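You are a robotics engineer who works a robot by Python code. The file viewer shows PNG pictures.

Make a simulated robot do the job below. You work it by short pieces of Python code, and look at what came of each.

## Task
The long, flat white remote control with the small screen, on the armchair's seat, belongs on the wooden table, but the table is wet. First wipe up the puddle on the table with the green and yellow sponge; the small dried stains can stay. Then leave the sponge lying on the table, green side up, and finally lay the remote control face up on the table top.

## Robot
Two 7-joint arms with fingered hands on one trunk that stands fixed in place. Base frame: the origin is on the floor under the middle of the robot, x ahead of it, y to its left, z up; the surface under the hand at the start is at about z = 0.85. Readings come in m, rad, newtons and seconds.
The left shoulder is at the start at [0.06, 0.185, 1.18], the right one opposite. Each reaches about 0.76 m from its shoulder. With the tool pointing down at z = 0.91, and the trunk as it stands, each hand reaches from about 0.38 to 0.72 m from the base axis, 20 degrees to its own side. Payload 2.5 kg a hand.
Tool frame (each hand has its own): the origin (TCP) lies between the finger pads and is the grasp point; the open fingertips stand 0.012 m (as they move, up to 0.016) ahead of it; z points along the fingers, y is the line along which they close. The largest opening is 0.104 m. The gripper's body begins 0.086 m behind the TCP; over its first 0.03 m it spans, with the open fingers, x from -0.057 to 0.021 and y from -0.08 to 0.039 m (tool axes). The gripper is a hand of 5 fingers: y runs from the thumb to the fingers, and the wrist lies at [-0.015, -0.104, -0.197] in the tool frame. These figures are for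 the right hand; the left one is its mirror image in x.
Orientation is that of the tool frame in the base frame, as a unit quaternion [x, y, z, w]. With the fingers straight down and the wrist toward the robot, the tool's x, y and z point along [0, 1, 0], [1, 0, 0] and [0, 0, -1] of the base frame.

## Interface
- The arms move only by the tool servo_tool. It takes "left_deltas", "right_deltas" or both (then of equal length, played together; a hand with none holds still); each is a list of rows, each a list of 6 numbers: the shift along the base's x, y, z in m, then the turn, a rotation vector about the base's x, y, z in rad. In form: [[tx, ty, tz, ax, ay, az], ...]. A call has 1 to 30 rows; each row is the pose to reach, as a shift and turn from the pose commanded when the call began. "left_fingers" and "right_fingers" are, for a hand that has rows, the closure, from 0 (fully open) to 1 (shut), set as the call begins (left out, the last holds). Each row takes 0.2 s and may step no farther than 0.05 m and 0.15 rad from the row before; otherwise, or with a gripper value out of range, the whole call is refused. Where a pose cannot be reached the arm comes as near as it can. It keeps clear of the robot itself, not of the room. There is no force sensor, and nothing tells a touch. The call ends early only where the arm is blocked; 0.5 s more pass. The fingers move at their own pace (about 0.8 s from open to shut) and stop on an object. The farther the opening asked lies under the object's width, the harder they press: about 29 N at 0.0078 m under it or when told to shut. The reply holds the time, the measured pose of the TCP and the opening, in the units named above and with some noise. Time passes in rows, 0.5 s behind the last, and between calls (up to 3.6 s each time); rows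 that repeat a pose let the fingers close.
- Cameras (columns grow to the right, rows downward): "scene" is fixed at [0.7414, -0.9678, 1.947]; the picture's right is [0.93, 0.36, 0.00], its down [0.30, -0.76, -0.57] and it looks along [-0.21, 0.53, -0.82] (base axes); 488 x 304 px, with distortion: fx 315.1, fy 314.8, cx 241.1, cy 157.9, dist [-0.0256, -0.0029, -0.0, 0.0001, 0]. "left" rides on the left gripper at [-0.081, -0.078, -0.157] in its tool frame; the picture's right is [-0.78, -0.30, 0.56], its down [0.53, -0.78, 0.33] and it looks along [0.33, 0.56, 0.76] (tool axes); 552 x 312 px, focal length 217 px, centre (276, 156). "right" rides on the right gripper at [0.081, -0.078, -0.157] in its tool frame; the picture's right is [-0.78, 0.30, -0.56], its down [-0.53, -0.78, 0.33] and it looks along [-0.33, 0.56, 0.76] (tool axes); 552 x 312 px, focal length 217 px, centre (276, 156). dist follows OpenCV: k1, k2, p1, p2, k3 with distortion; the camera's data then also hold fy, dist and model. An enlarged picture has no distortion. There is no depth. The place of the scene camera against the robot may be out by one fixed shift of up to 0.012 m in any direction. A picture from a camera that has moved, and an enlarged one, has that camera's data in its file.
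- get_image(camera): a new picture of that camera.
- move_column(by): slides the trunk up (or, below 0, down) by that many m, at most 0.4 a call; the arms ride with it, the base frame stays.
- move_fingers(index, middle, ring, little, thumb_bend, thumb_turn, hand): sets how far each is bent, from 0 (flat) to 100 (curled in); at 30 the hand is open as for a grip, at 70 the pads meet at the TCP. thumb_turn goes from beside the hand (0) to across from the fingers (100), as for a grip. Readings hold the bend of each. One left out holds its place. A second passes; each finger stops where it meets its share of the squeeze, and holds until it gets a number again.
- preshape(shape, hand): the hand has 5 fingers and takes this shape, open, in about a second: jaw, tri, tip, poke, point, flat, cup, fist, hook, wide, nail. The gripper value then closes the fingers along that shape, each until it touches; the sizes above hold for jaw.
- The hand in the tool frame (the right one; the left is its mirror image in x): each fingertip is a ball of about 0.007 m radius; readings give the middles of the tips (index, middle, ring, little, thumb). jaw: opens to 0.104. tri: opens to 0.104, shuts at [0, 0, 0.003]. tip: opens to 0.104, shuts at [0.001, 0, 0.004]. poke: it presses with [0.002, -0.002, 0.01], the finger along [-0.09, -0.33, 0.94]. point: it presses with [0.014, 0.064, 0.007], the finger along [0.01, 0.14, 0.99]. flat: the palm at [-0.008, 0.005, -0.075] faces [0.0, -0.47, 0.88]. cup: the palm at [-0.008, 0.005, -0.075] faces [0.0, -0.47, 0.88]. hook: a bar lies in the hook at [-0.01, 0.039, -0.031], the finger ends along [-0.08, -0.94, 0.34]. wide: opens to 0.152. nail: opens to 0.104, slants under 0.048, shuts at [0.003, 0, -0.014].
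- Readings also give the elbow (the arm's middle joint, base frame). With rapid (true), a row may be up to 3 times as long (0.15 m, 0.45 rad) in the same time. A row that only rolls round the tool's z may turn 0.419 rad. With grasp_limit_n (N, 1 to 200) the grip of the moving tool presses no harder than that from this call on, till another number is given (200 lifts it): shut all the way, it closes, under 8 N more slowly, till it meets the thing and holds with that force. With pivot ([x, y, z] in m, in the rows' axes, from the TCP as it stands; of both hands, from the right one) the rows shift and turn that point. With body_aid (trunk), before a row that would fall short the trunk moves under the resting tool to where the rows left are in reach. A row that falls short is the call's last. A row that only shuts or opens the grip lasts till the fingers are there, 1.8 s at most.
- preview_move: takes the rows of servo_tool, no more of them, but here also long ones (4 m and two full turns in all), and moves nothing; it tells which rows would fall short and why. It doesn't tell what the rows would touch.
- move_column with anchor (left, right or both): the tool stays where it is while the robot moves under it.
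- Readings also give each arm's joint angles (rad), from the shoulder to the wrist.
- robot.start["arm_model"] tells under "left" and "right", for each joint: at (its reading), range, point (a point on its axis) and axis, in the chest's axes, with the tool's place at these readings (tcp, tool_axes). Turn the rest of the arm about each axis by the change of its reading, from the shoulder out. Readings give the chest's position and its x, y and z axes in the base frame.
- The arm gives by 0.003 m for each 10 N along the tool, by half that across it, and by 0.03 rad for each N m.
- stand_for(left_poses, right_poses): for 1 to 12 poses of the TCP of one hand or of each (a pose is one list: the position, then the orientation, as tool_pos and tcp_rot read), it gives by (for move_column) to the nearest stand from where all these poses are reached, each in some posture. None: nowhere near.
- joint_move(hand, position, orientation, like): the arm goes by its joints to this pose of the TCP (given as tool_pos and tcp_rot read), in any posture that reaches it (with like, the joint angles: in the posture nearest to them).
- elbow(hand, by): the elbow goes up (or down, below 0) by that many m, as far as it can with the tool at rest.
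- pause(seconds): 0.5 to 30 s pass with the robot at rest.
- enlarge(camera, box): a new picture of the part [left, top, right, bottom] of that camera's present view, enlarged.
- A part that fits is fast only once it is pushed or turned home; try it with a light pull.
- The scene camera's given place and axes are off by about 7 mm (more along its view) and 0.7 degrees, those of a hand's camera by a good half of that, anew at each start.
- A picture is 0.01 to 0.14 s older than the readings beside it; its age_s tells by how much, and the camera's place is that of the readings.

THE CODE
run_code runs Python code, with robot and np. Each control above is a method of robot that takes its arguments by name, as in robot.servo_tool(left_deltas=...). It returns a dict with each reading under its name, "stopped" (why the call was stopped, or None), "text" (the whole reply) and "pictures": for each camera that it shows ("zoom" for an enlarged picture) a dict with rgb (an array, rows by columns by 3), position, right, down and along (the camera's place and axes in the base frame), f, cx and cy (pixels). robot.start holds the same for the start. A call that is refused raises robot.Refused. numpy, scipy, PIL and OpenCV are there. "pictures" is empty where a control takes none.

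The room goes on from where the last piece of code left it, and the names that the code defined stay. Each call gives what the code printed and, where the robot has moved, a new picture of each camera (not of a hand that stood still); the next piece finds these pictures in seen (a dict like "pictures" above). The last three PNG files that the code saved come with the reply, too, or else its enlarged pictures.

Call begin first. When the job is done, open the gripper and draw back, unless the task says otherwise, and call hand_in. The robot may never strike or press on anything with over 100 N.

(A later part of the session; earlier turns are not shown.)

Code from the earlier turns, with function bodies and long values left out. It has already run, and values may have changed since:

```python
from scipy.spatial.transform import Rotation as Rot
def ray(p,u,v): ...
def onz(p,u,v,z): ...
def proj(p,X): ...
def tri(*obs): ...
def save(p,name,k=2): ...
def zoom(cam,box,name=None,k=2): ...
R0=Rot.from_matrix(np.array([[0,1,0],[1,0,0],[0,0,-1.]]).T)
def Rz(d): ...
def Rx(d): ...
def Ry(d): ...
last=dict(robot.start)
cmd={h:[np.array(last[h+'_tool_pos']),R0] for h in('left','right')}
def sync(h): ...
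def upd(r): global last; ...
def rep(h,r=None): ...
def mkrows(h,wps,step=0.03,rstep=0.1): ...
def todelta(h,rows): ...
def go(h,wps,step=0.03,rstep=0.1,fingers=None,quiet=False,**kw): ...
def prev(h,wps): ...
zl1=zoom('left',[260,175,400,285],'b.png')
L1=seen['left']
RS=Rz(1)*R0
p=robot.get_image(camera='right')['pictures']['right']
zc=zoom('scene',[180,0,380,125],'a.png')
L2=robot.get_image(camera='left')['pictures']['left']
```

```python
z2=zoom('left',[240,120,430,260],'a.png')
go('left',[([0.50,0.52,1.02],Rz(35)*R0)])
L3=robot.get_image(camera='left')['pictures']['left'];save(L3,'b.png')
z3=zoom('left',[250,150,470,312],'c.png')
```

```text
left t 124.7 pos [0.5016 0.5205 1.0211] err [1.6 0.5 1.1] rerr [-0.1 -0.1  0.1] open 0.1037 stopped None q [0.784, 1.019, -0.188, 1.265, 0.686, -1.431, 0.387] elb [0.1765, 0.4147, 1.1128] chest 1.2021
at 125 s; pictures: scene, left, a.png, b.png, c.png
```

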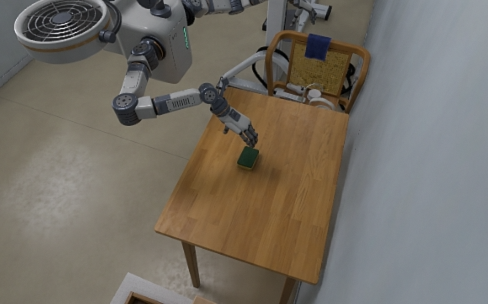

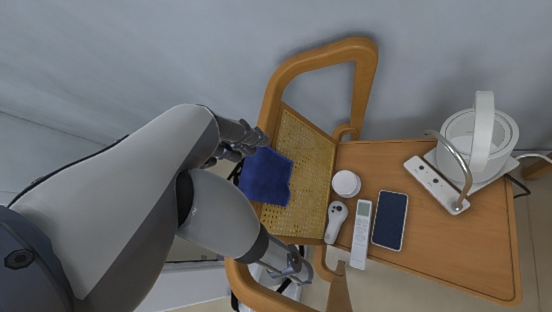

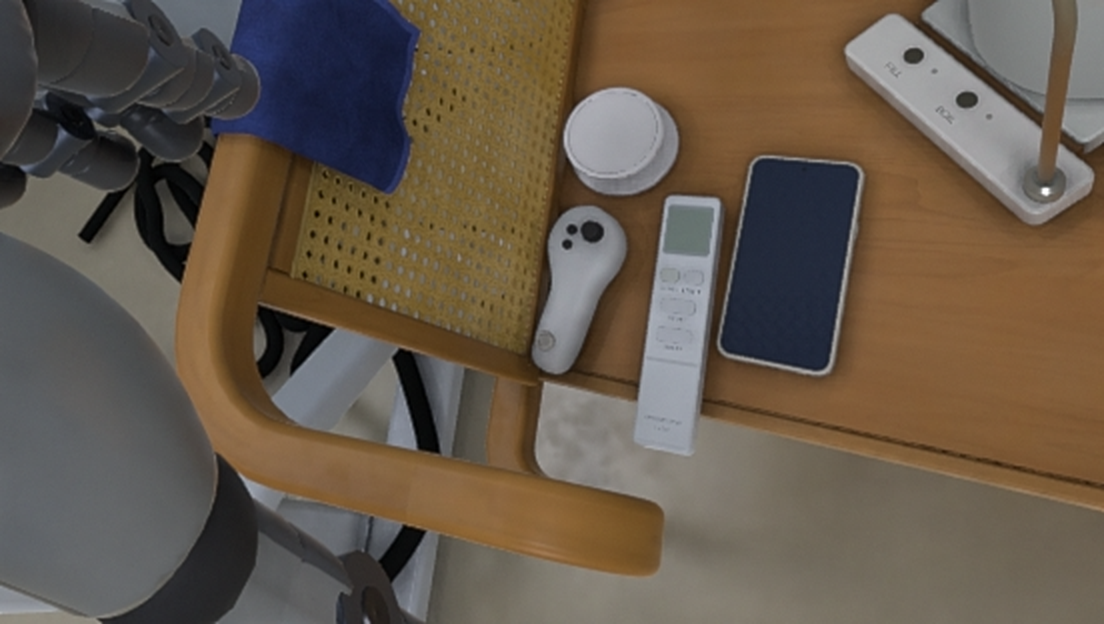

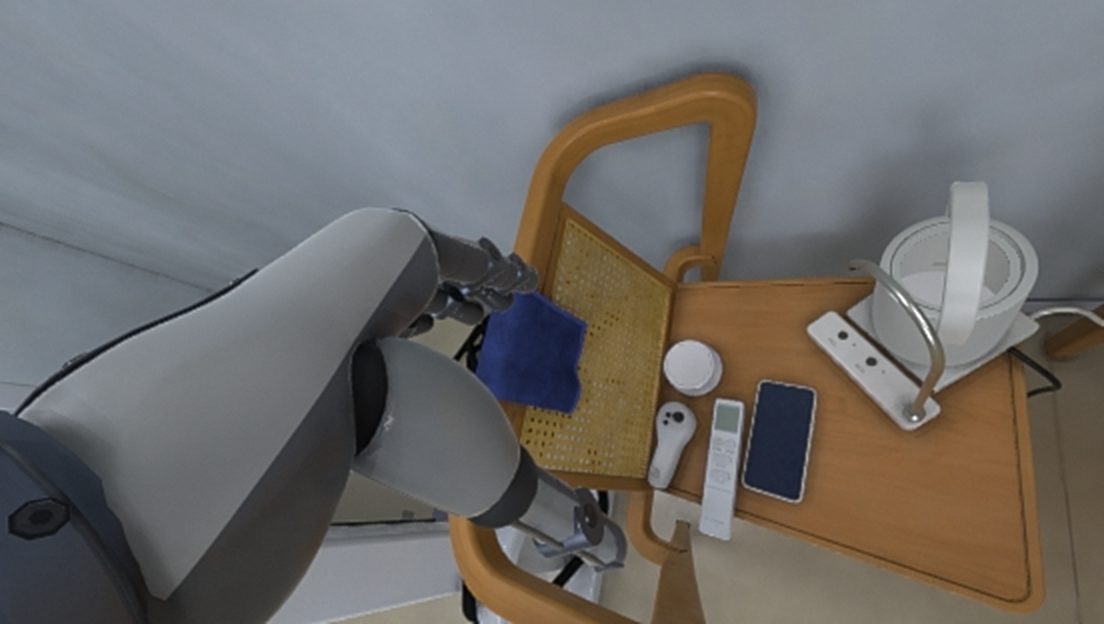

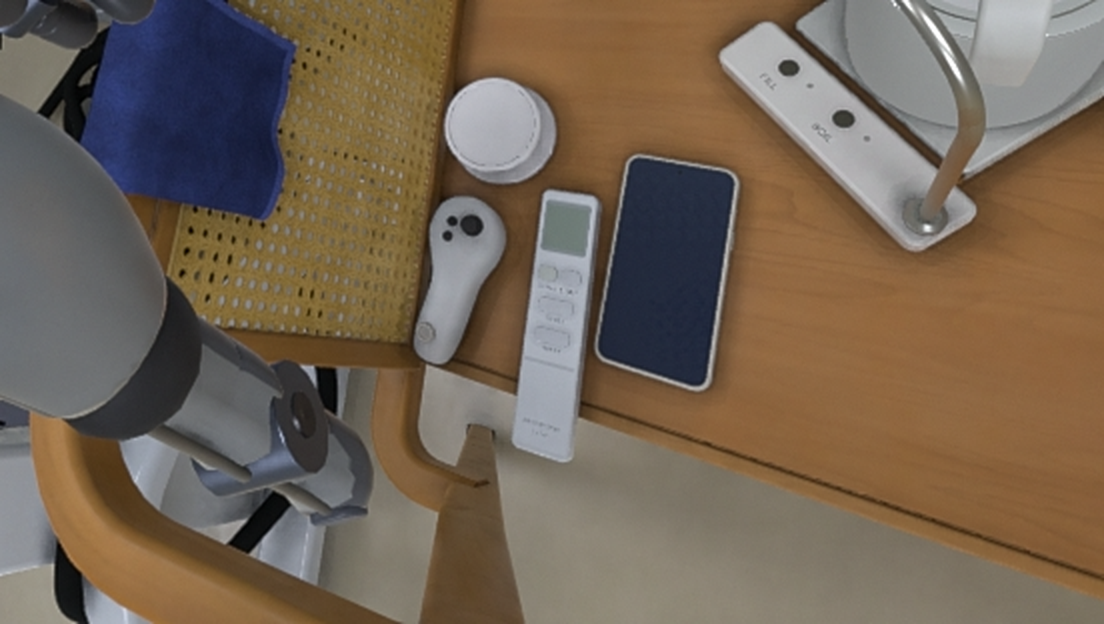

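```python
def T(n,*obs):
    X,e=tri(*[(p,u/2,v/2) for p,u,v in obs]);print(n,X,np.round(np.array(e)*1000,1));return X
T('rem top scr +y',(z2,666,196),(z3,544,189),(zl1,454,201))
T('rem top scr -y',(z2,719,198),(z3,597,196),(zl1,503,177))
T('rem top end +y',(z2,634,445),(z3,511,448),(zl1,576,505))
T('rem top end -y',(z2,690,455),(z3,569,463),(zl1,632,485))
T('screen c1',(z2,669,205),(z3,549,199),(zl1,462,207))
T('screen c3',(z2,709,257),(z3,586,258),(zl1,526,246))
T('phone near +y',(z2,716,356),(z3,593,358),(zl1,597,349))
T('phone far +y',(z2,752,154),(z3,627,151),(zl1,508,110))
T('phone near -y',(z2,829,378),(z3,708,393),(zl1,709,309))
T('ctrl button',(z2,546,341),(z3,425,332),(zl1,422,439))
T('ctrl stick',(z2,592,231),(z3,472,225),(zl1,400,285))
T('puck',(z2,613,133),(z3,492,124),(zl1,364,164))
T('fill',(z2,913,56),(z3,789,68))
T('tap base',(z2,1044,183),(z3,925,215),(zl1,757,8))
T('seat back corner',(z2,541,380),(z3,424,364),(zl1,443,491))
T('towel corner',(z2,391,193),(z3,265,220),(zc,605,281))
T('cane corner',(z2,291,274),(zc,558,218))
T('tap tip',(L2,836,182),(L3,853,264),(zc,693,450))
T('seat front',(L2,990,478),(L3,1042,610),(L1,866,440))
T('kettle top',(L2,930,112),(L3,970,183))
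T('arm front',(z2,662,540),(L1,676,570))
T('arm front far',(L2,745,40),(L3,745,85),(L1,510,215))
T('leg joint',(z3,487,483),(zc,452,445))
```

```text
rem top scr +y [0.5937 0.6104 0.4455] [1.1 0.7 1.2]
rem top scr -y [0.5929 0.5693 0.4458] [1.5 0.5 1.3]
rem top end +y [0.3905 0.6106 0.4575] [0.4 1.2 1.2]
rem top end -y [0.3906 0.5716 0.4523] [0.9 1.5 2.3]
screen c1 [0.5853 0.6052 0.4499] [1.5 0.6 1.2]
screen c3 [0.5414 0.5707 0.4564] [1.1 0.3 1.3]
phone near +y [0.4686 0.5628 0.437 ] [0.9 0.4 0.7]
phone far +y [0.6348 0.5496 0.4373] [0.8 1.4 1.8]
phone near -y [0.4624 0.4854 0.4388] [1.1 1.1 1.5]
ctrl button [0.459  0.6874 0.4668] [0.7 1.2 1. ]
ctrl stick [0.5514 0.6576 0.4762] [1.4 0.4 1.3]
puck [0.6398 0.6522 0.4722] [0.7 0.2 0.6]
fill [0.6981 0.4402 0.4767] [0.4 0.4]
tap base [0.6032 0.3647 0.4698] [1.7 0.5 1.8]
seat back corner [0.431  0.7001 0.4321] [0.4 0.9 1.1]
towel corner [0.5137 0.724  0.6882] [0.2 0.7 0.5]
cane corner [0.4376 0.746  0.7499] [1.9 1.9]
tap tip [0.694  0.423  0.7178] [0.9 2.2 1.7]
seat front [0.4075 0.2627 0.4193] [ 3.7  8.3 11.8]
kettle top [0.779  0.3372 0.7028] [0.5 0.5]
arm front [0.3312 0.5089 0.7597] [3.6 3.6]
arm front far [0.8352 0.5114 0.8311] [3.7 4.2 2.2]
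leg joint [0.3558 0.6362 0.4262] [0.7 0.7]
at 125 s; pictures: none, as the robot has not moved
```

```python
RG=Rz(90)*R0
print(robot.stand_for(left_poses=[[0.445,0.59,0.443]+list(RG.as_quat())])['text'])
print(robot.stand_for(left_poses=[[0.445,0.59,0.443]+list(RG.as_quat()),[0.445,0.59,0.55]+list(RG.as_quat())])['text'])
prev('right',[([0.40,-0.45,1.04],Rz(-35)*R0),([0.22,-0.58,1.04],Rz(-65)*R0),([0.05,-0.62,1.04],Rz(-90)*R0)])
prev('left',[([0.47,0.50,1.02],Rz(60)*R0),([0.46,0.50,1.0],RG),([0.46,0.55,0.9],RG),([0.445,0.59,0.82],RG)])
AM=robot.start['arm_model']
def fk(h,q,chest):
    m=AM[h];P=[np.array(x,float) for x in m['point']]+[np.array(m['tcp'],float)];A=[np.array(a,float)/np.linalg.norm(a) for a in m['axis']]
    Tm=np.array(m['tool_axes'],float).T
    for i in range(7):
        R=Rot.from_rotvec(A[i]*(q[i]-m['at'][i])).as_matrix()
        for j in range(i+1,8):P[j]=P[i]+R@(P[j]-P[i])
        for j in range(i+1,7):A[j]=R@A[j]
        Tm=R@Tm
    return np.array(P)+np.array(chest),Tm,np.array(A)
P,Tm,A=fk('left',last['left_joint angles'],last['chest position']);print(P,Tm,last['left_tool_pos'])
```

```text
by: -0.5
by: -0.5
every row is in reach
right fingertips at the last pose, as now bent (base frame): [[0.057, -0.679, 1.037], [0.04, -0.68, 1.036], [0.024, -0.68, 1.04], [0.008, -0.678, 1.059], [0.05, -0.562, 1.038]]
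every row is in reach
left fingertips at the last pose, as now bent (base frame): [[0.453, 0.648, 0.818], [0.436, 0.649, 0.817], [0.419, 0.65, 0.821], [0.404, 0.647, 0.84], [0.447, 0.531, 0.819]]
[[0.0597 0.1265 1.2021]
 [0.0597 0.1853 1.2021]
 [0.0897 0.2543 1.172 ]
 [0.1758 0.4133 1.1135]
 [0.2515 0.4436 1.1398]
 [0.4073 0.4725 1.218 ]
 [0.4345 0.4914 1.1741]
 [0.5019 0.5199 1.0209]] [[-0.574   0.8189  0.0023]
 [ 0.8189  0.574  -0.0013]
 [-0.0023  0.0011 -1.    ]] [0.5016, 0.5205, 1.0211]
at 125 s; pictures: scene
```

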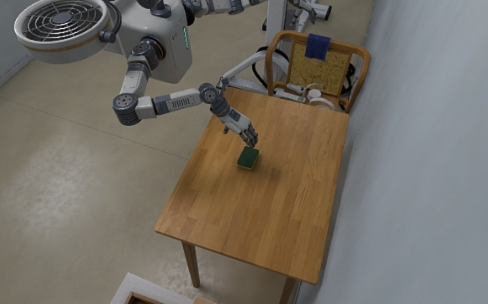

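```python
go('right',[([0.40,-0.45,1.04],Rz(-35)*R0),([0.22,-0.58,1.04],Rz(-65)*R0),([0.05,-0.60,1.04],Rz(-90)*R0)],step=0.035)
go('left',[([0.47,0.50,1.02],Rz(60)*R0),([0.46,0.48,0.98],RG)])
L4=robot.get_image(camera='left')['pictures']['left'];save(L4,'b.png')
print(fk('right',last['right_joint angles'],last['chest position'])[0])
```

```text
right t 129.0 pos [ 0.0516 -0.6007  1.0396] err [ 1.6 -0.7 -0.4] rerr [ 0.  -0.2 -0. ] open 0.0988 stopped None q [2.133, 2.559, -1.407, 2.026, -2.334, 1.735, -2.428] elb [-0.1239, -0.3518, 1.0913] chest 1.2025
left t 131.7 pos [0.4622 0.4809 0.9802] err [2.2 0.9 0.2] rerr [-0.2  0.   0. ] open 0.1037 stopped None q [0.771, 0.824, -0.304, 1.391, 0.192, -1.953, 1.361] elb [0.2049, 0.377, 1.0809] chest 1.2034
[[ 0.0596 -0.1267  1.2034]
 [ 0.0596 -0.1855  1.2034]
 [ 0.0024 -0.2301  1.1674]
 [-0.1239 -0.3506  1.0921]
 [-0.0794 -0.4092  1.1357]
 [ 0.0352 -0.4972  1.2376]
 [ 0.0353 -0.5302  1.1936]
 [ 0.0504 -0.6012  1.0401]]
at 132 s; pictures: scene, right, left, b.png
```

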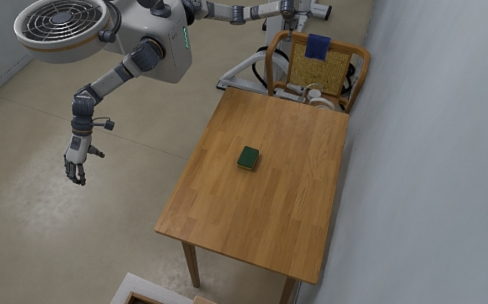

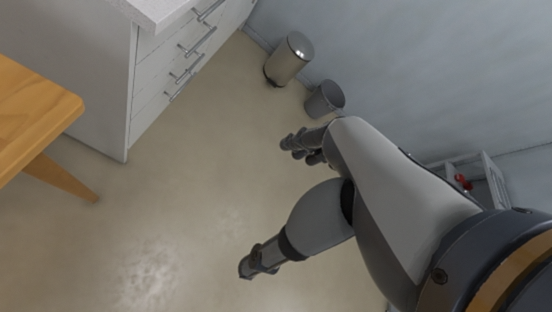

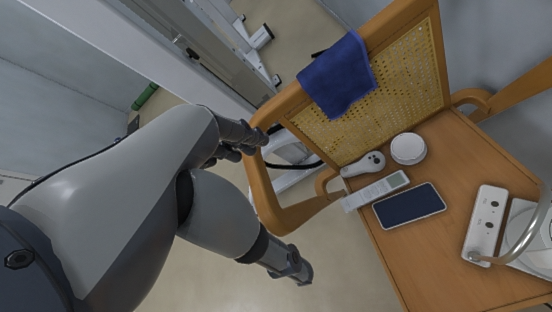

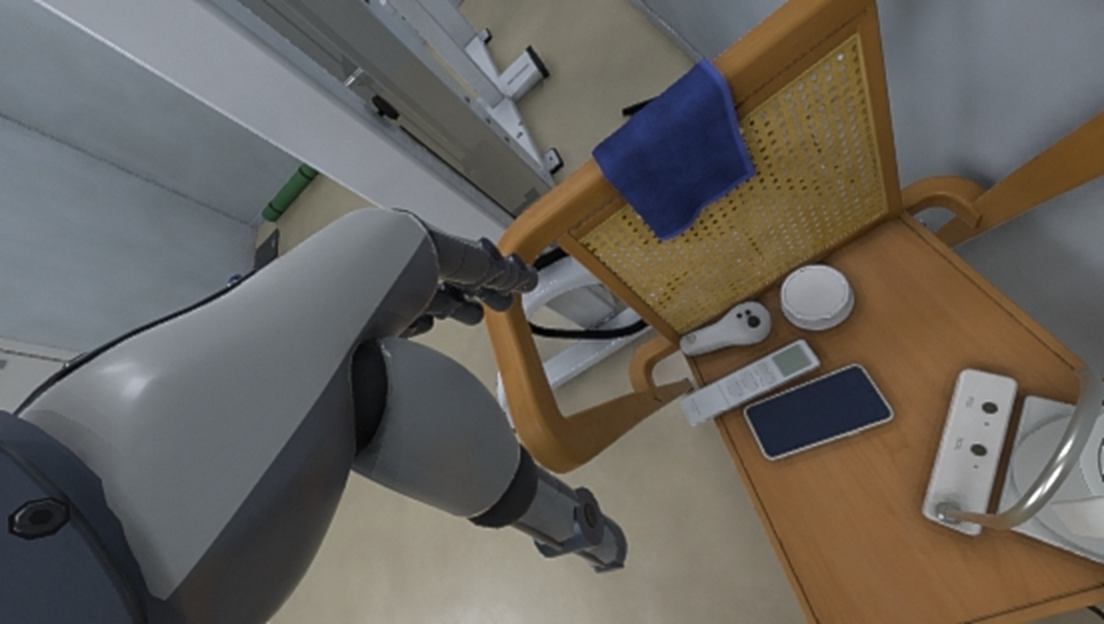

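```python
z4=zoom('left',[220,110,460,260],'a.png')
go('left',[([0.47,0.42,0.88],RG)],step=0.02)
L5=robot.get_image(camera='left')['pictures']['left'];save(L5,'b.png')
T('arm bend',(L4,562,462),(z2,655,540),(L1,676,570))
T('arm bend',(L4,562,462),(z2,655,540))
T('arm back corner',(L4,510,250),(z2,215,410),(zc,495,175),(z3,70,500))
```

```text
left t 133.2 pos [0.4729 0.4177 0.8801] err [ 2.9 -2.3  0.1] rerr [-0.1  0.2 -0.1] open 0.1037 stopped None q [0.613, 0.649, -0.365, 1.37, 0.091, -1.848, 1.559] elb [0.2036, 0.341, 1.0344] chest 1.2035
arm bend [0.3307 0.5146 0.7591] [7.6 4.7 5.2]
arm bend [0.3348 0.514  0.769 ] [5.2 5.2]
arm back corner [0.3464 0.77   0.7742] [20.1  5.4  5.  14. ]
at 133 s; pictures: scene, left, a.png, b.png
```

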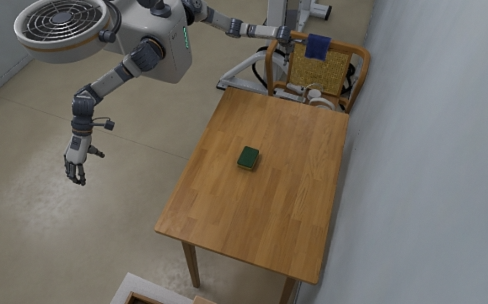

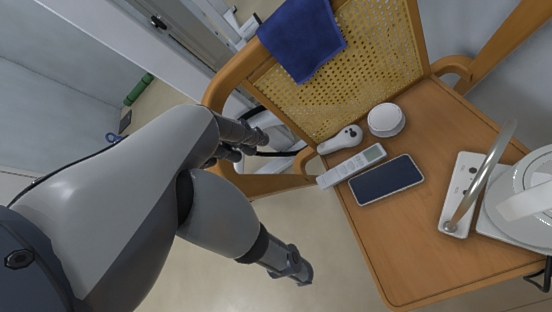

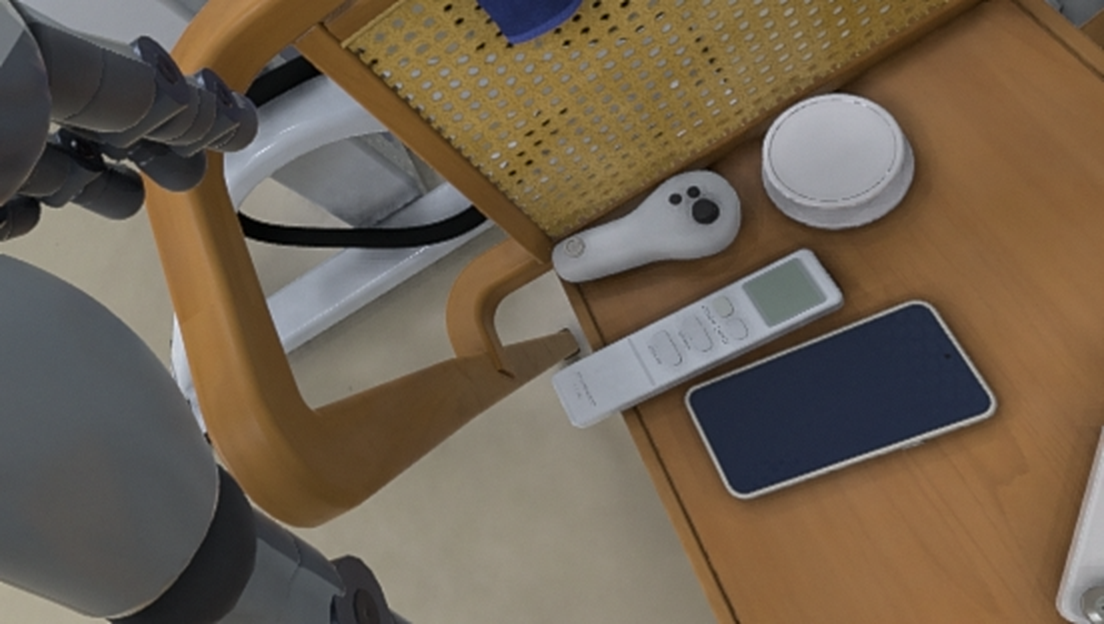

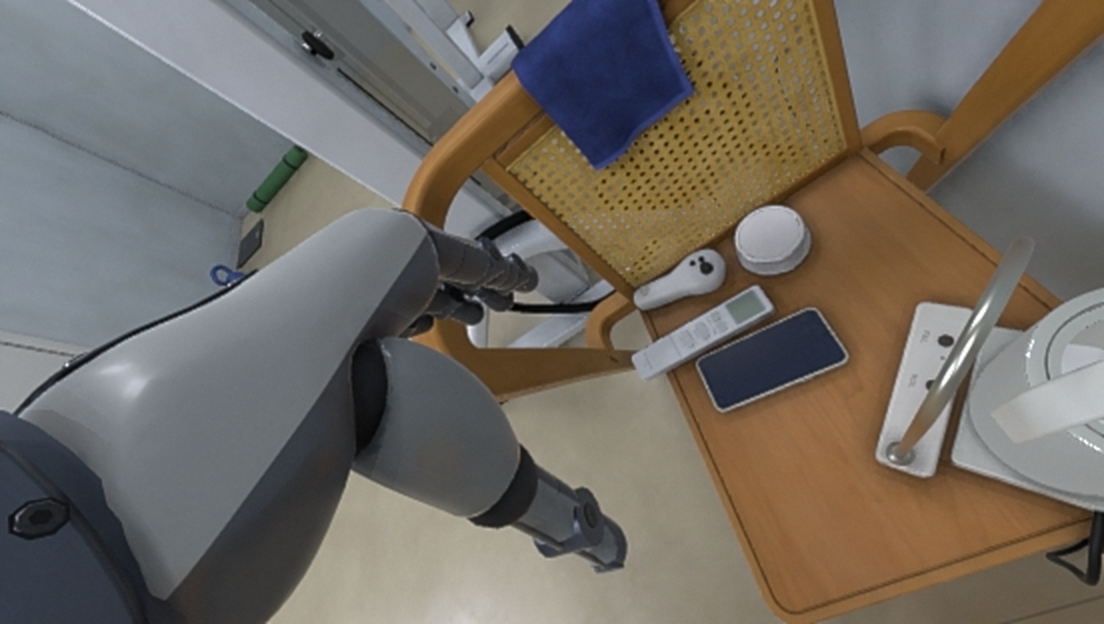

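```python
r=upd(robot.preshape(shape='tri',hand='left'));print(r['left_fingertips'],r['left_opening'])
go('left',[([0.46,0.48,0.90],RG)],step=0.02,fingers=0.33)
print(last['left_fingertips'])
def col(by,**kw):
    r=upd(robot.move_column(by=by,**kw))
    for h in('left','right'):
        if not kw: cmd[h][0]=cmd[h][0]+np.array([0,0,by])
    rep('left');print('right',r['right_tool_pos'])
    return r
col(-0.18)
print(fk('left',last['left_joint angles'],last['chest position'])[0])
z=zoom('scene',[160,0,380,137],'a.png')
```

```text
[[-0.0083, 0.0588, 0.003], [0.0081, 0.0591, 0.0035], [0.0253, -0.0061, -0.0534], [0.0367, -0.0086, -0.0576], [0.0004, -0.0588, 0.0026]] 0.1022
left t 135.4 pos [0.4619 0.4802 0.9017] err [1.9 0.2 1.7] rerr [-0.2  0.2 -0.1] open 0.0714 stopped None q [0.616, 0.763, -0.284, 1.318, 0.15, -1.773, 1.44] elb [0.1896, 0.3668, 1.0508] chest 1.2034
[[-0.0091, 0.0414, 0.0042], [0.009, 0.0427, 0.0045], [0.0257, -0.007, -0.0561], [0.0357, -0.008, -0.0619], [0.0001, -0.0421, 0.0036]]
left t 138.2 pos [0.4625 0.4791 0.7228] err [ 2.5 -0.9  2.8] rerr [-0.1  0.1 -0.1] open 0.0707 stopped None q [0.623, 0.778, -0.309, 1.319, 0.175, -1.773, 1.459] elb [0.1917, 0.372, 0.8747] chest 1.0225
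right [0.0522, -0.6, 0.86]
[[0.0589 0.127  1.0225]
 [0.0589 0.1858 1.0225]
 [0.0925 0.2427 0.9756]
 [0.1891 0.371  0.8739]
 [0.2737 0.3827 0.8797]
 [0.4457 0.3765 0.9198]
 [0.4458 0.4095 0.8757]
 [0.461  0.4803 0.7222]]
at 138 s; pictures: scene, right, left, a.png
```

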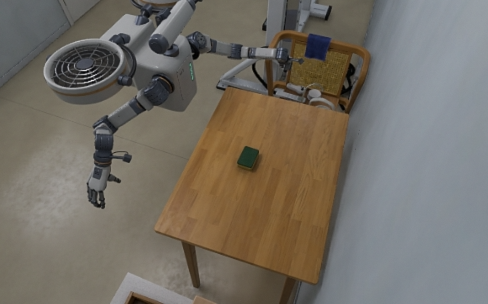

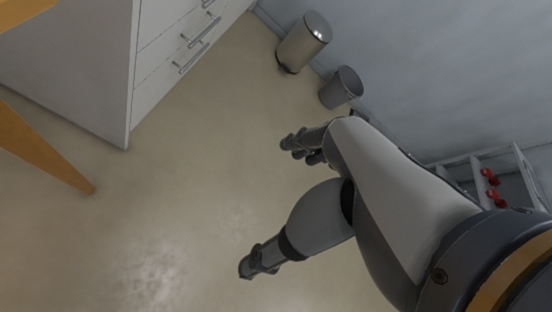

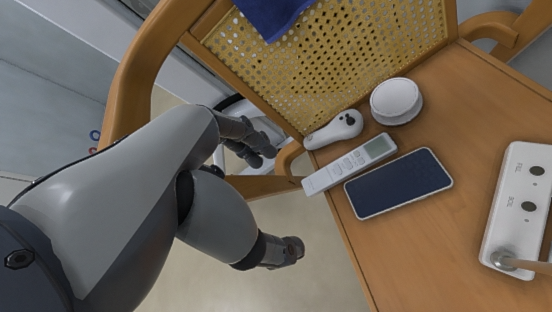

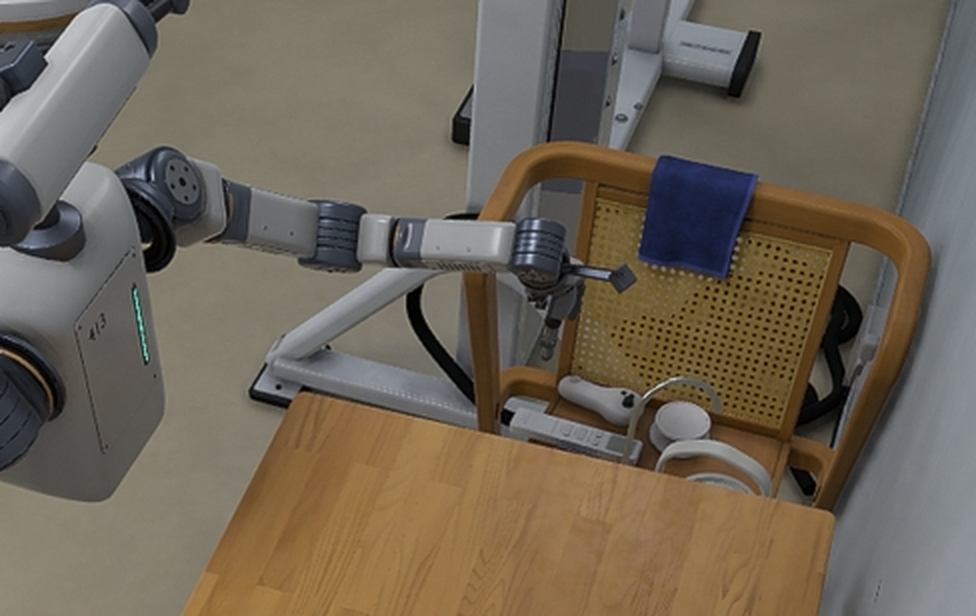

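```python
L6=seen['left'];z6=zoom('left',[290,90,470,230],'a.png')
go('left',[([0.45,0.485,0.72],RG)],step=0.02)
col(-0.16)
print(fk('left',last['left_joint angles'],last['chest position'])[0])
z7=zoom('left',[270,60,500,230],'b.png')
z=zoom('scene',[160,0,380,137],'c.png')
```

```text
left t 138.7 pos [0.4522 0.4846 0.721 ] err [ 2.2 -0.4  1. ] rerr [-0.1  0.1 -0.1] open 0.0707 stopped None q [0.576, 0.806, -0.281, 1.363, 0.192, -1.775, 1.461] elb [0.182, 0.3731, 0.8699] chest 1.0225
left t 141.2 pos [0.4521 0.4856 0.5621] err [2.1 0.6 2.1] rerr [-0.1  0.1 -0.1] open 0.0707 stopped None q [0.574, 0.805, -0.279, 1.363, 0.19, -1.775, 1.459] elb [0.1785, 0.3788, 0.7138] chest 0.8632
right [0.0505, -0.6001, 0.7005]
[[0.0597 0.1257 0.8632]
 [0.0597 0.1845 0.8632]
 [0.0902 0.2429 0.8161]
 [0.1797 0.3753 0.7131]
 [0.2642 0.387  0.7193]
 [0.4362 0.3803 0.7596]
 [0.4363 0.4133 0.7156]
 [0.4515 0.4844 0.5621]]
at 141 s; pictures: scene, right, left, a.png, b.png, c.png
```

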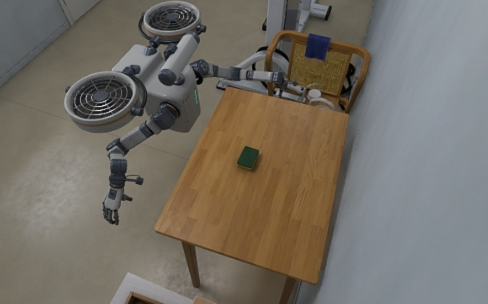

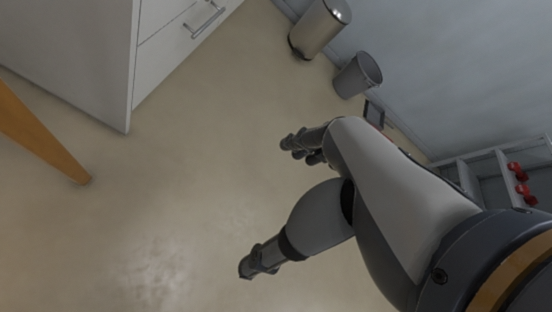

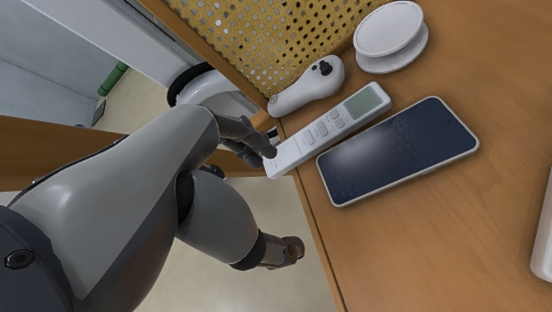

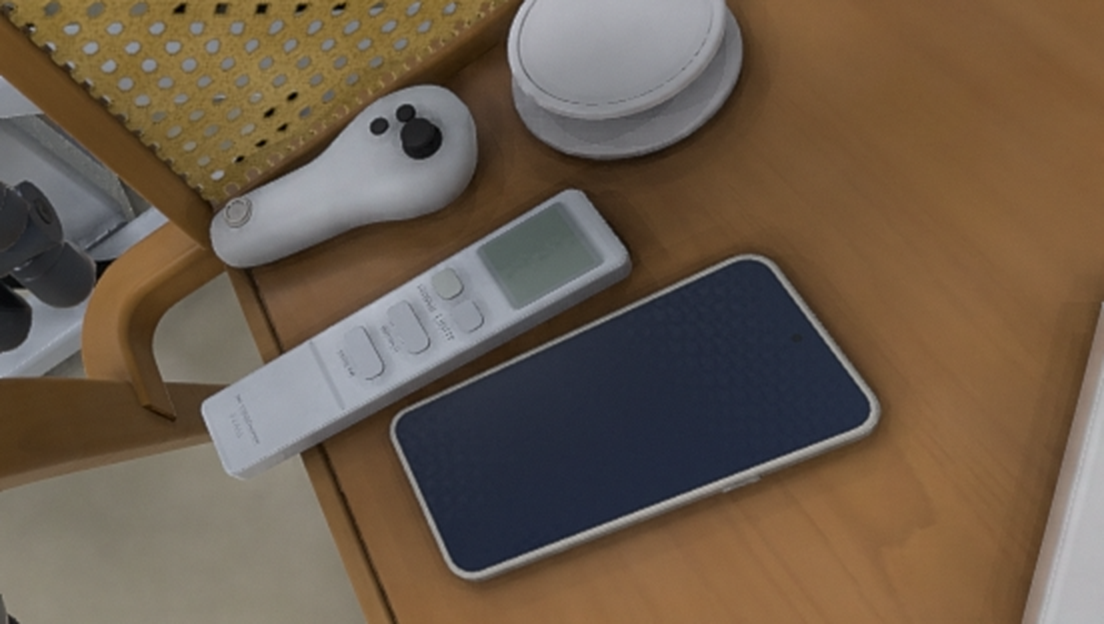

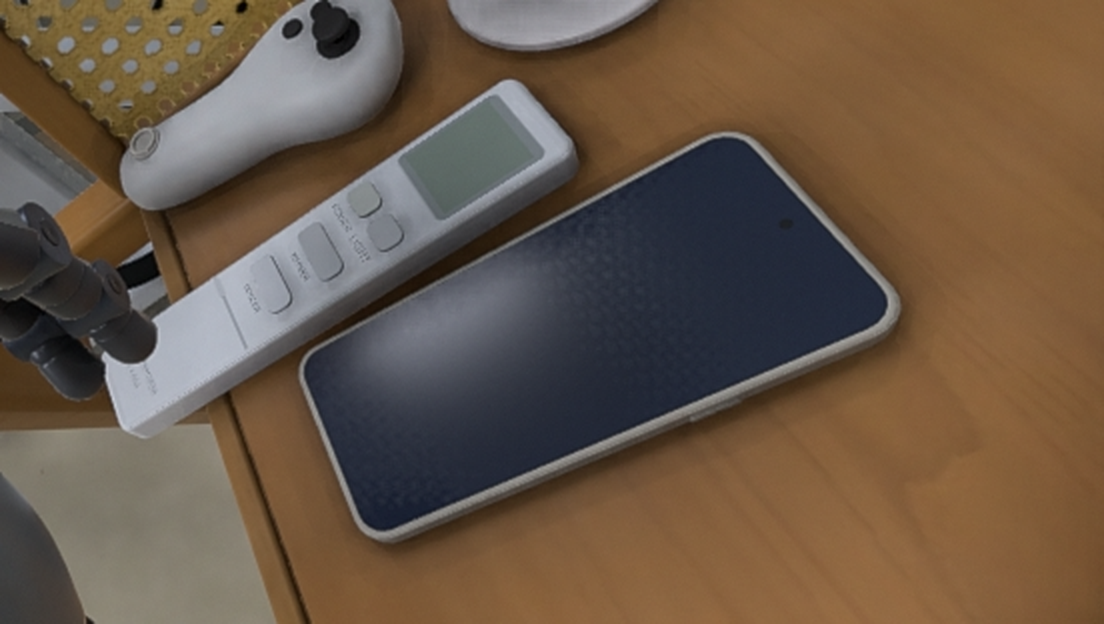

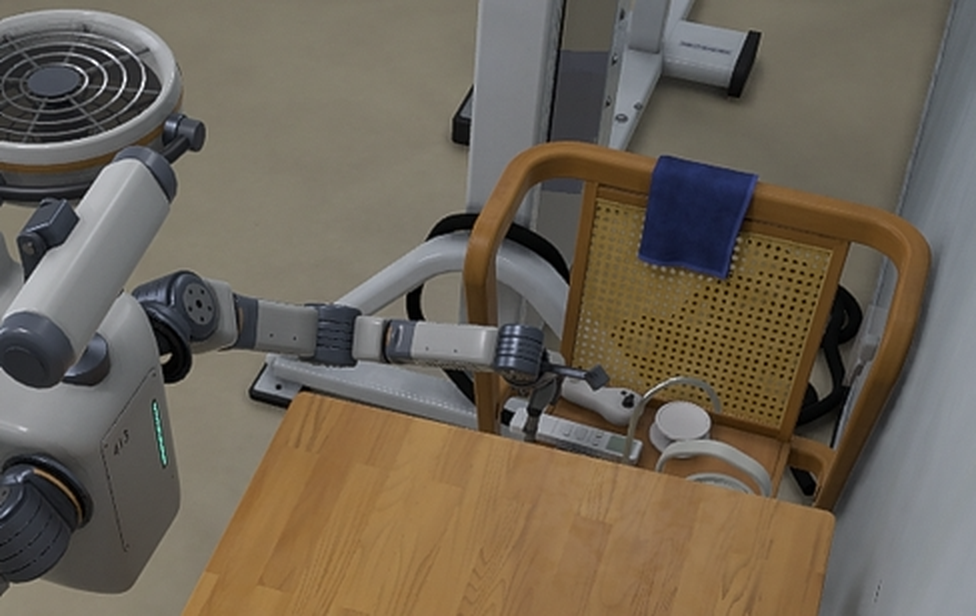

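```python
T('line +y',(z7,217,277),(z6,311,342),(z4,628,339),(z3,525,357),(z2,646,357))
T('line -y',(z7,246,348),(z6,344,408),(z4,654,384),(z3,574,372),(z2,697,366))
T('line +y',(z7,217,277),(z6,311,342),(z4,628,339))
T('line -y',(z7,246,348),(z6,344,408),(z4,654,384))
T('scr a',(z7,397,156),(z6,476,249),(z4,740,284))
T('scr b',(z7,442,220),(z6,516,310),(z4,771,328))
T('scr c',(z7,545,154),(z6,604,261),(z4,826,300))
T('scr d',(z7,497,93),(z6,562,202),(z4,797,257))
T('end -y top',(z7,126,432),(z6,228,474),(z4,576,427))
T('phone cam',(z7,786,225),(z6,797,339),(z4,947,356))
T('phone near corner',(z7,302,366),(z6,392,424),(z4,686,396))
for n,(u,v) in dict(groove=(231,397),edge=(209,408),g2=(300,615),bot1=(147,437),bot2=(577,172)).items():
    print(n,[onz(z7,u/2,v/2,zz) for zz in(0.425,0.43,0.435)])
for zz in (0.425,0.43,0.435):
    print(zz,[onz(z7,u/2,v/2,zz) for u,v in[(231,397),(300,615)]],[onz(z3,u/2,v/2,zz) for u,v in[(583,403),(800,477),(1100,573)]],[onz(z2,u/2,v/2,zz) for u,v in[(703,401),(1100,487)]])
```

```text
line +y [0.4591 0.6105 0.4575] [2.4 0.3 2.3 2.4 1.3]
line -y [0.4576 0.5737 0.4556] [1.8 0.5 2.7 2.8 1.9]
line +y [0.459  0.6134 0.454 ] [1.5 1.4 1. ]
line -y [0.4577 0.5765 0.4523] [0.7 1.4 0.8]
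scr a [0.5454 0.6092 0.4565] [1.8 1.6 1.8]
scr b [0.5451 0.5735 0.4567] [1.5 1.1 0.9]
scr c [0.5842 0.5729 0.457 ] [1.8 1.  1.8]
scr d [0.5859 0.607  0.4561] [2.  1.6 2.1]
end -y top [0.3928 0.575  0.4529] [0.4 0.8 0.4]
phone cam [0.6208 0.5114 0.4495] [1.8 1.2 2.2]
phone near corner [0.4715 0.5627 0.4395] [0.9 1.  0.5]
groove [array([0.4341, 0.5774, 0.425 ]), array([0.4358, 0.5745, 0.43  ]), array([0.4375, 0.5716, 0.435 ])]
edge [array([0.4224, 0.5788, 0.425 ]), array([0.4243, 0.5759, 0.43  ]), array([0.4262, 0.5729, 0.435 ])]
g2 [array([0.4242, 0.4808, 0.425 ]), array([0.4261, 0.4795, 0.43  ]), array([0.428 , 0.4783, 0.435 ])]
bot1 [array([0.3882, 0.5837, 0.425 ]), array([0.3907, 0.5807, 0.43  ]), array([0.3931, 0.5777, 0.435 ])]
bot2 [array([0.5961, 0.5784, 0.425 ]), array([0.5951, 0.5755, 0.43  ]), array([0.5941, 0.5726, 0.435 ])]
0.425 [array([0.4341, 0.5774, 0.425 ]), array([0.4242, 0.4808, 0.425 ])] [array([0.4332, 0.5701, 0.425 ]), array([0.4228, 0.4291, 0.425 ]), array([0.4155, 0.2858, 0.425 ])] [array([0.4352, 0.572 , 0.425 ]), array([0.4194, 0.3353, 0.425 ])]
0.43 [array([0.4358, 0.5745, 0.43  ]), array([0.4261, 0.4795, 0.43  ])] [array([0.4336, 0.569 , 0.43  ]), array([0.4232, 0.429 , 0.43  ]), array([0.4159, 0.2866, 0.43  ])] [array([0.4347, 0.5709, 0.43  ]), array([0.419 , 0.3356, 0.43  ])]
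0.435 [array([0.4375, 0.5716, 0.435 ]), array([0.428 , 0.4783, 0.435 ])] [array([0.4339, 0.5679, 0.435 ]), array([0.4236, 0.4288, 0.435 ]), array([0.4164, 0.2874, 0.435 ])] [array([0.4341, 0.5698, 0.435 ]), array([0.4185, 0.3359, 0.435 ])]
at 141 s; pictures: none, as the robot has not moved
```

```python
def onx(p,u,v,x):
    o,d=ray(p,u,v);return o+d*(x-o[0])/d[0]
for x in (0.33,0.345):
    print(x,[onx(z4,u/2,v/2,x) for u,v in [(290,525),(318,527),(380,487),(450,435),(510,395)]])
print([onx(seen['left'],u,v,0.34) for u,v in [(0,191),(255,177)]])
go('left',[([0.448,0.50,0.53],RG)],step=0.015)
col(-0.10,anchor='left')
print(fk('left',last['left_joint angles'],last['chest position'])[0])
prev('left',[([0.447,0.593,0.49],RG),([0.447,0.593,0.447],RG),([0.447,0.593,0.52],RG),([0.447,0.50,0.54],RG)])
```

```text
0.33 [array([0.33  , 0.5106, 0.7811]), array([0.33  , 0.5109, 0.7573]), array([0.33  , 0.5373, 0.6771]), array([0.33  , 0.5873, 0.5375]), array([0.33  , 0.6523, 0.3469])]
0.345 [array([0.345 , 0.503 , 0.8062]), array([0.345 , 0.5033, 0.7841]), array([0.345 , 0.5279, 0.7095]), array([0.345 , 0.5744, 0.5798]), array([0.345 , 0.6347, 0.4026])]
[array([0.34  , 0.5195, 0.7057]), array([0.34  , 0.623 , 0.4065])]
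left t 142.1 pos [0.4496 0.5    0.5333] err [1.6 0.  3.3] rerr [-0.2  0.2 -0.1] open 0.0707 stopped None q [0.539, 0.794, -0.276, 1.271, 0.18, -1.663, 1.463] elb [0.1756, 0.3738, 0.707] chest 0.8632
left t 144.1 pos [0.4496 0.4994 0.5319] err [ 1.6 -0.6  1.9] rerr [-0.1  0.2 -0.1] open 0.0707 stopped None q [0.705, 0.874, -0.264, 1.403, 0.229, -1.906, 1.351] elb [0.1889, 0.3899, 0.6394] chest 0.7633
right [0.0512, -0.5999, 0.5999]
[[0.061  0.1263 0.7633]
 [0.061  0.1851 0.7633]
 [0.0947 0.2472 0.7237]
 [0.1906 0.3888 0.6408]
 [0.2727 0.4014 0.6616]
 [0.4356 0.3948 0.7298]
 [0.4357 0.4279 0.6857]
 [0.4507 0.499  0.5323]]
every row is in reach
left fingertips at the last pose, as now bent (base frame): [[0.458, 0.542, 0.538], [0.44, 0.542, 0.538], [0.424, 0.493, 0.597], [0.413, 0.492, 0.604], [0.449, 0.457, 0.539]]
at 144 s; pictures: scene, right, left
```

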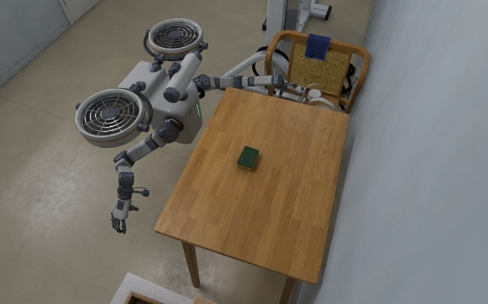

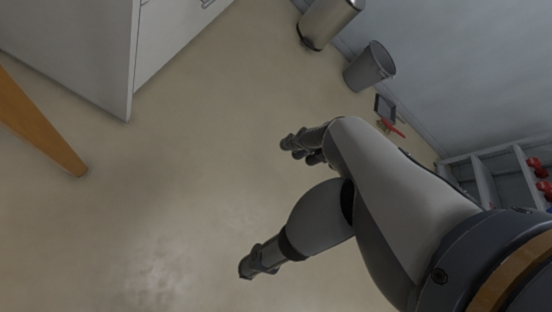

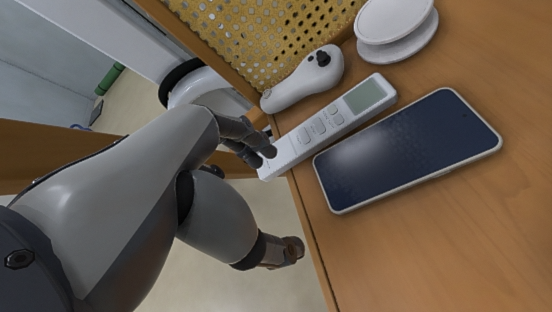

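```python
go('left',[([0.447,0.56,0.505],RG)],step=0.012)
P=fk('left',last['left_joint angles'],last['chest position'])[0];print(P[3],P[5])
go('left',[([0.446,0.593,0.485],RG)],step=0.01)
P=fk('left',last['left_joint angles'],last['chest position'])[0];print(P[3],P[5])
z8=zoom('left',[200,110,420,290],'a.png')
z=zoom('scene',[250,50,330,110],'c.png')
```

```text
left t 145.7 pos [0.4474 0.5596 0.5055] err [ 0.4 -0.4  0.5] rerr [-0.2  0.2 -0.1] open 0.0707 stopped None q [0.714, 0.906, -0.241, 1.161, 0.232, -1.677, 1.258] elb [0.186, 0.394, 0.6464] chest 0.7634
[0.1873 0.3947 0.6474] [0.434  0.4566 0.7045]
left t 146.8 pos [0.4486 0.5924 0.4863] err [ 2.6 -0.6  1.3] rerr [-0.2  0.1 -0.1] open 0.0707 stopped None q [0.759, 0.895, -0.251, 0.97, 0.216, -1.524, 1.203] elb [0.1939, 0.3931, 0.6509] chest 0.7634
[0.194  0.3926 0.6514] [0.4342 0.4886 0.6842]
at 147 s; pictures: scene, left, a.png, c.png
```

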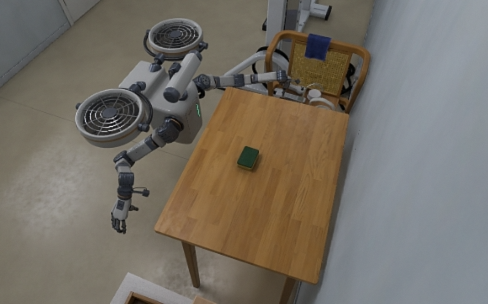

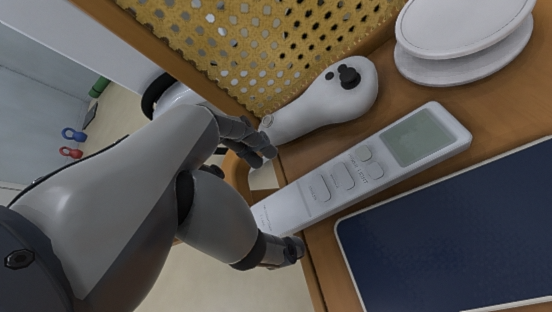

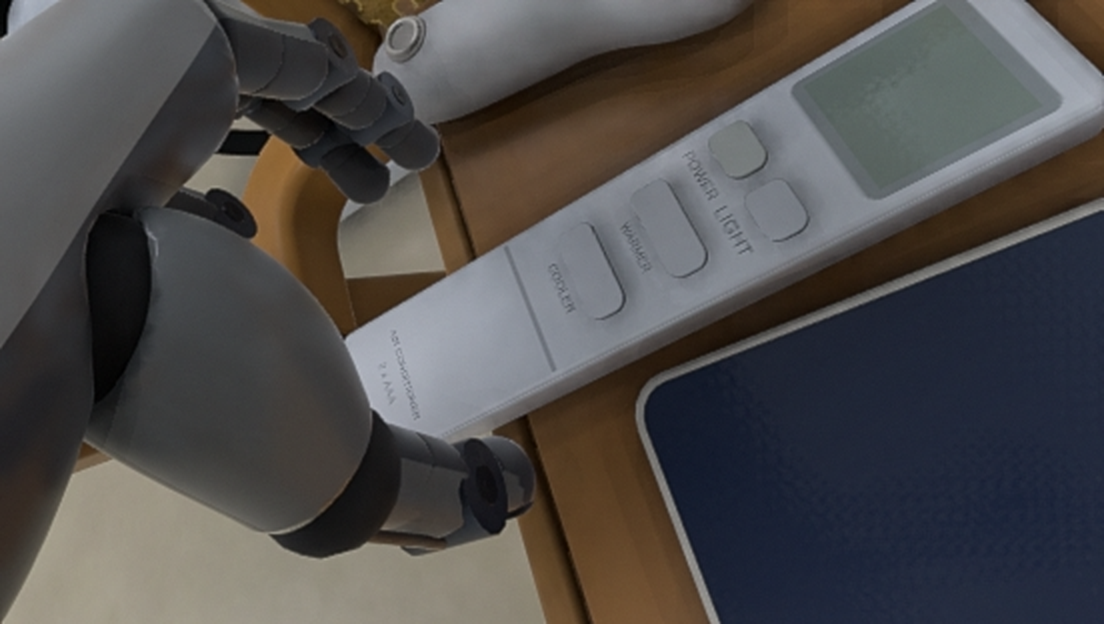

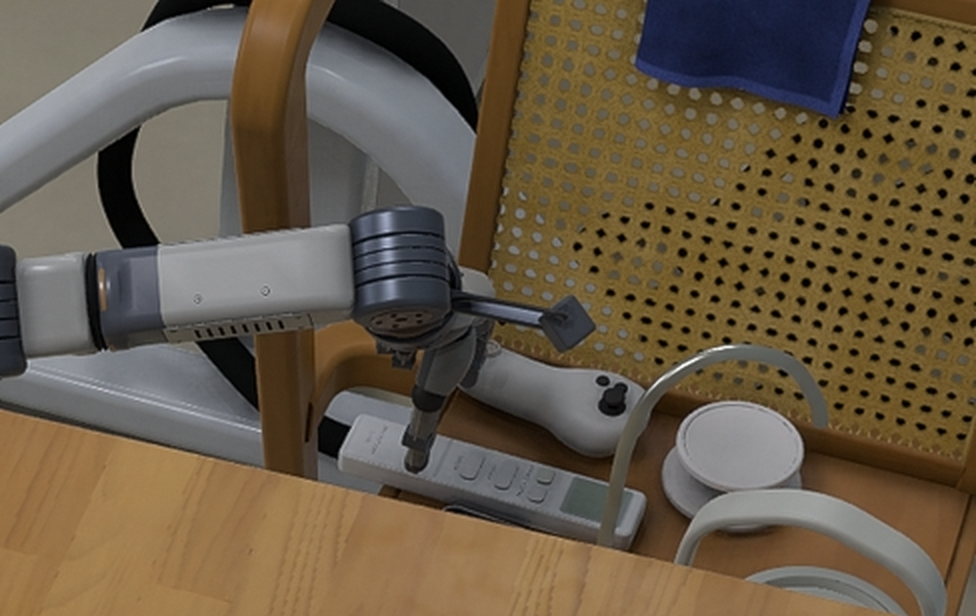

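```python
def tips(h):
    R=Rot.from_quat(last[h+'_tcp_rot']);return np.array(last[h+'_tool_pos'])+R.apply(np.array(last[h+'_fingertips']))
for t in tips('left'): print(t,proj(z8,t)*2)
T('line +y',(z7,217,277),(z6,311,342),(z8,505,246))
T('line -y',(z7,246,348),(z6,344,408),(z8,554,371))
T('scr a',(z7,397,156),(z6,476,249),(z8,788,87))
T('scr b',(z7,442,220),(z6,516,310),(z8,873,204))
T('groove',(z7,231,397),(z6,322,446),(z8,529,418))
for zz in(0.452,0.455):print(onz(z8,505/2,246/2,zz),onz(z8,554/2,371/2,zz))
print(onz(z8,640/2,410/2,0.44),onz(z8,712/2,620/2,0.44),onz(z8,529/2,415/2,0.433))
```

```text
[0.4575 0.635  0.4822] [424.4099 156.3401]
[0.4397 0.6351 0.4816] [378.7803 189.2926]
[0.4241 0.586  0.5415] [204.5714 333.4942]
[0.413  0.5847 0.5483] [141.4886 359.3646]
[0.4488 0.5496 0.4837] [502.6347 468.3523]
line +y [0.4612 0.6086 0.461 ] [1.  1.1 0.4]
line -y [0.4603 0.5707 0.462 ] [0.4 1.  0.9]
scr a [0.5458 0.6017 0.4672] [0.9 0.8 0.5]
scr b [0.545  0.5684 0.4656] [1.2 1.  0.5]
groove [0.4375 0.57   0.4367] [0.9 1.3 1.1]
[0.4581 0.6128 0.452 ] [0.4572 0.573  0.452 ]
[0.4593 0.6112 0.455 ] [0.4583 0.5721 0.455 ]
[0.4708 0.5569 0.44  ] [0.4649 0.5088 0.44  ] [0.4372 0.5709 0.433 ]
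at 147 s; pictures: none, as the robot has not moved
```

```python
go('left',[([0.445,0.591,0.462],RG)],step=0.006)
go('left',[([0.445,0.591,0.451],RG)],step=0.004)
print(tips('left'))
z9=zoom('left',[200,110,420,290],'a.png')
z=zoom('scene',[260,70,320,110],'c.png')
```

```text
left t 147.9 pos [0.4467 0.5906 0.4633] err [ 1.7 -0.4  1.3] rerr [-0.1  0.1 -0.1] open 0.0707 stopped None q [0.717, 0.876, -0.248, 0.949, 0.209, -1.475, 1.23] elb [0.1924, 0.3893, 0.645] chest 0.7634
left t 149.0 pos [0.4467 0.5903 0.4539] err [ 1.7 -0.7  2.9] rerr [-0.1  0.1 -0.2] open 0.0707 stopped None q [0.709, 0.864, -0.25, 0.925, 0.202, -1.447, 1.241] elb [0.1892, 0.3846, 0.6393] chest 0.7634
[[0.4557 0.6329 0.4499]
 [0.4379 0.633  0.4493]
 [0.4222 0.5838 0.5091]
 [0.4111 0.5826 0.5159]
 [0.4468 0.5475 0.4512]]
at 149 s; pictures: scene, left, a.png, c.png
```

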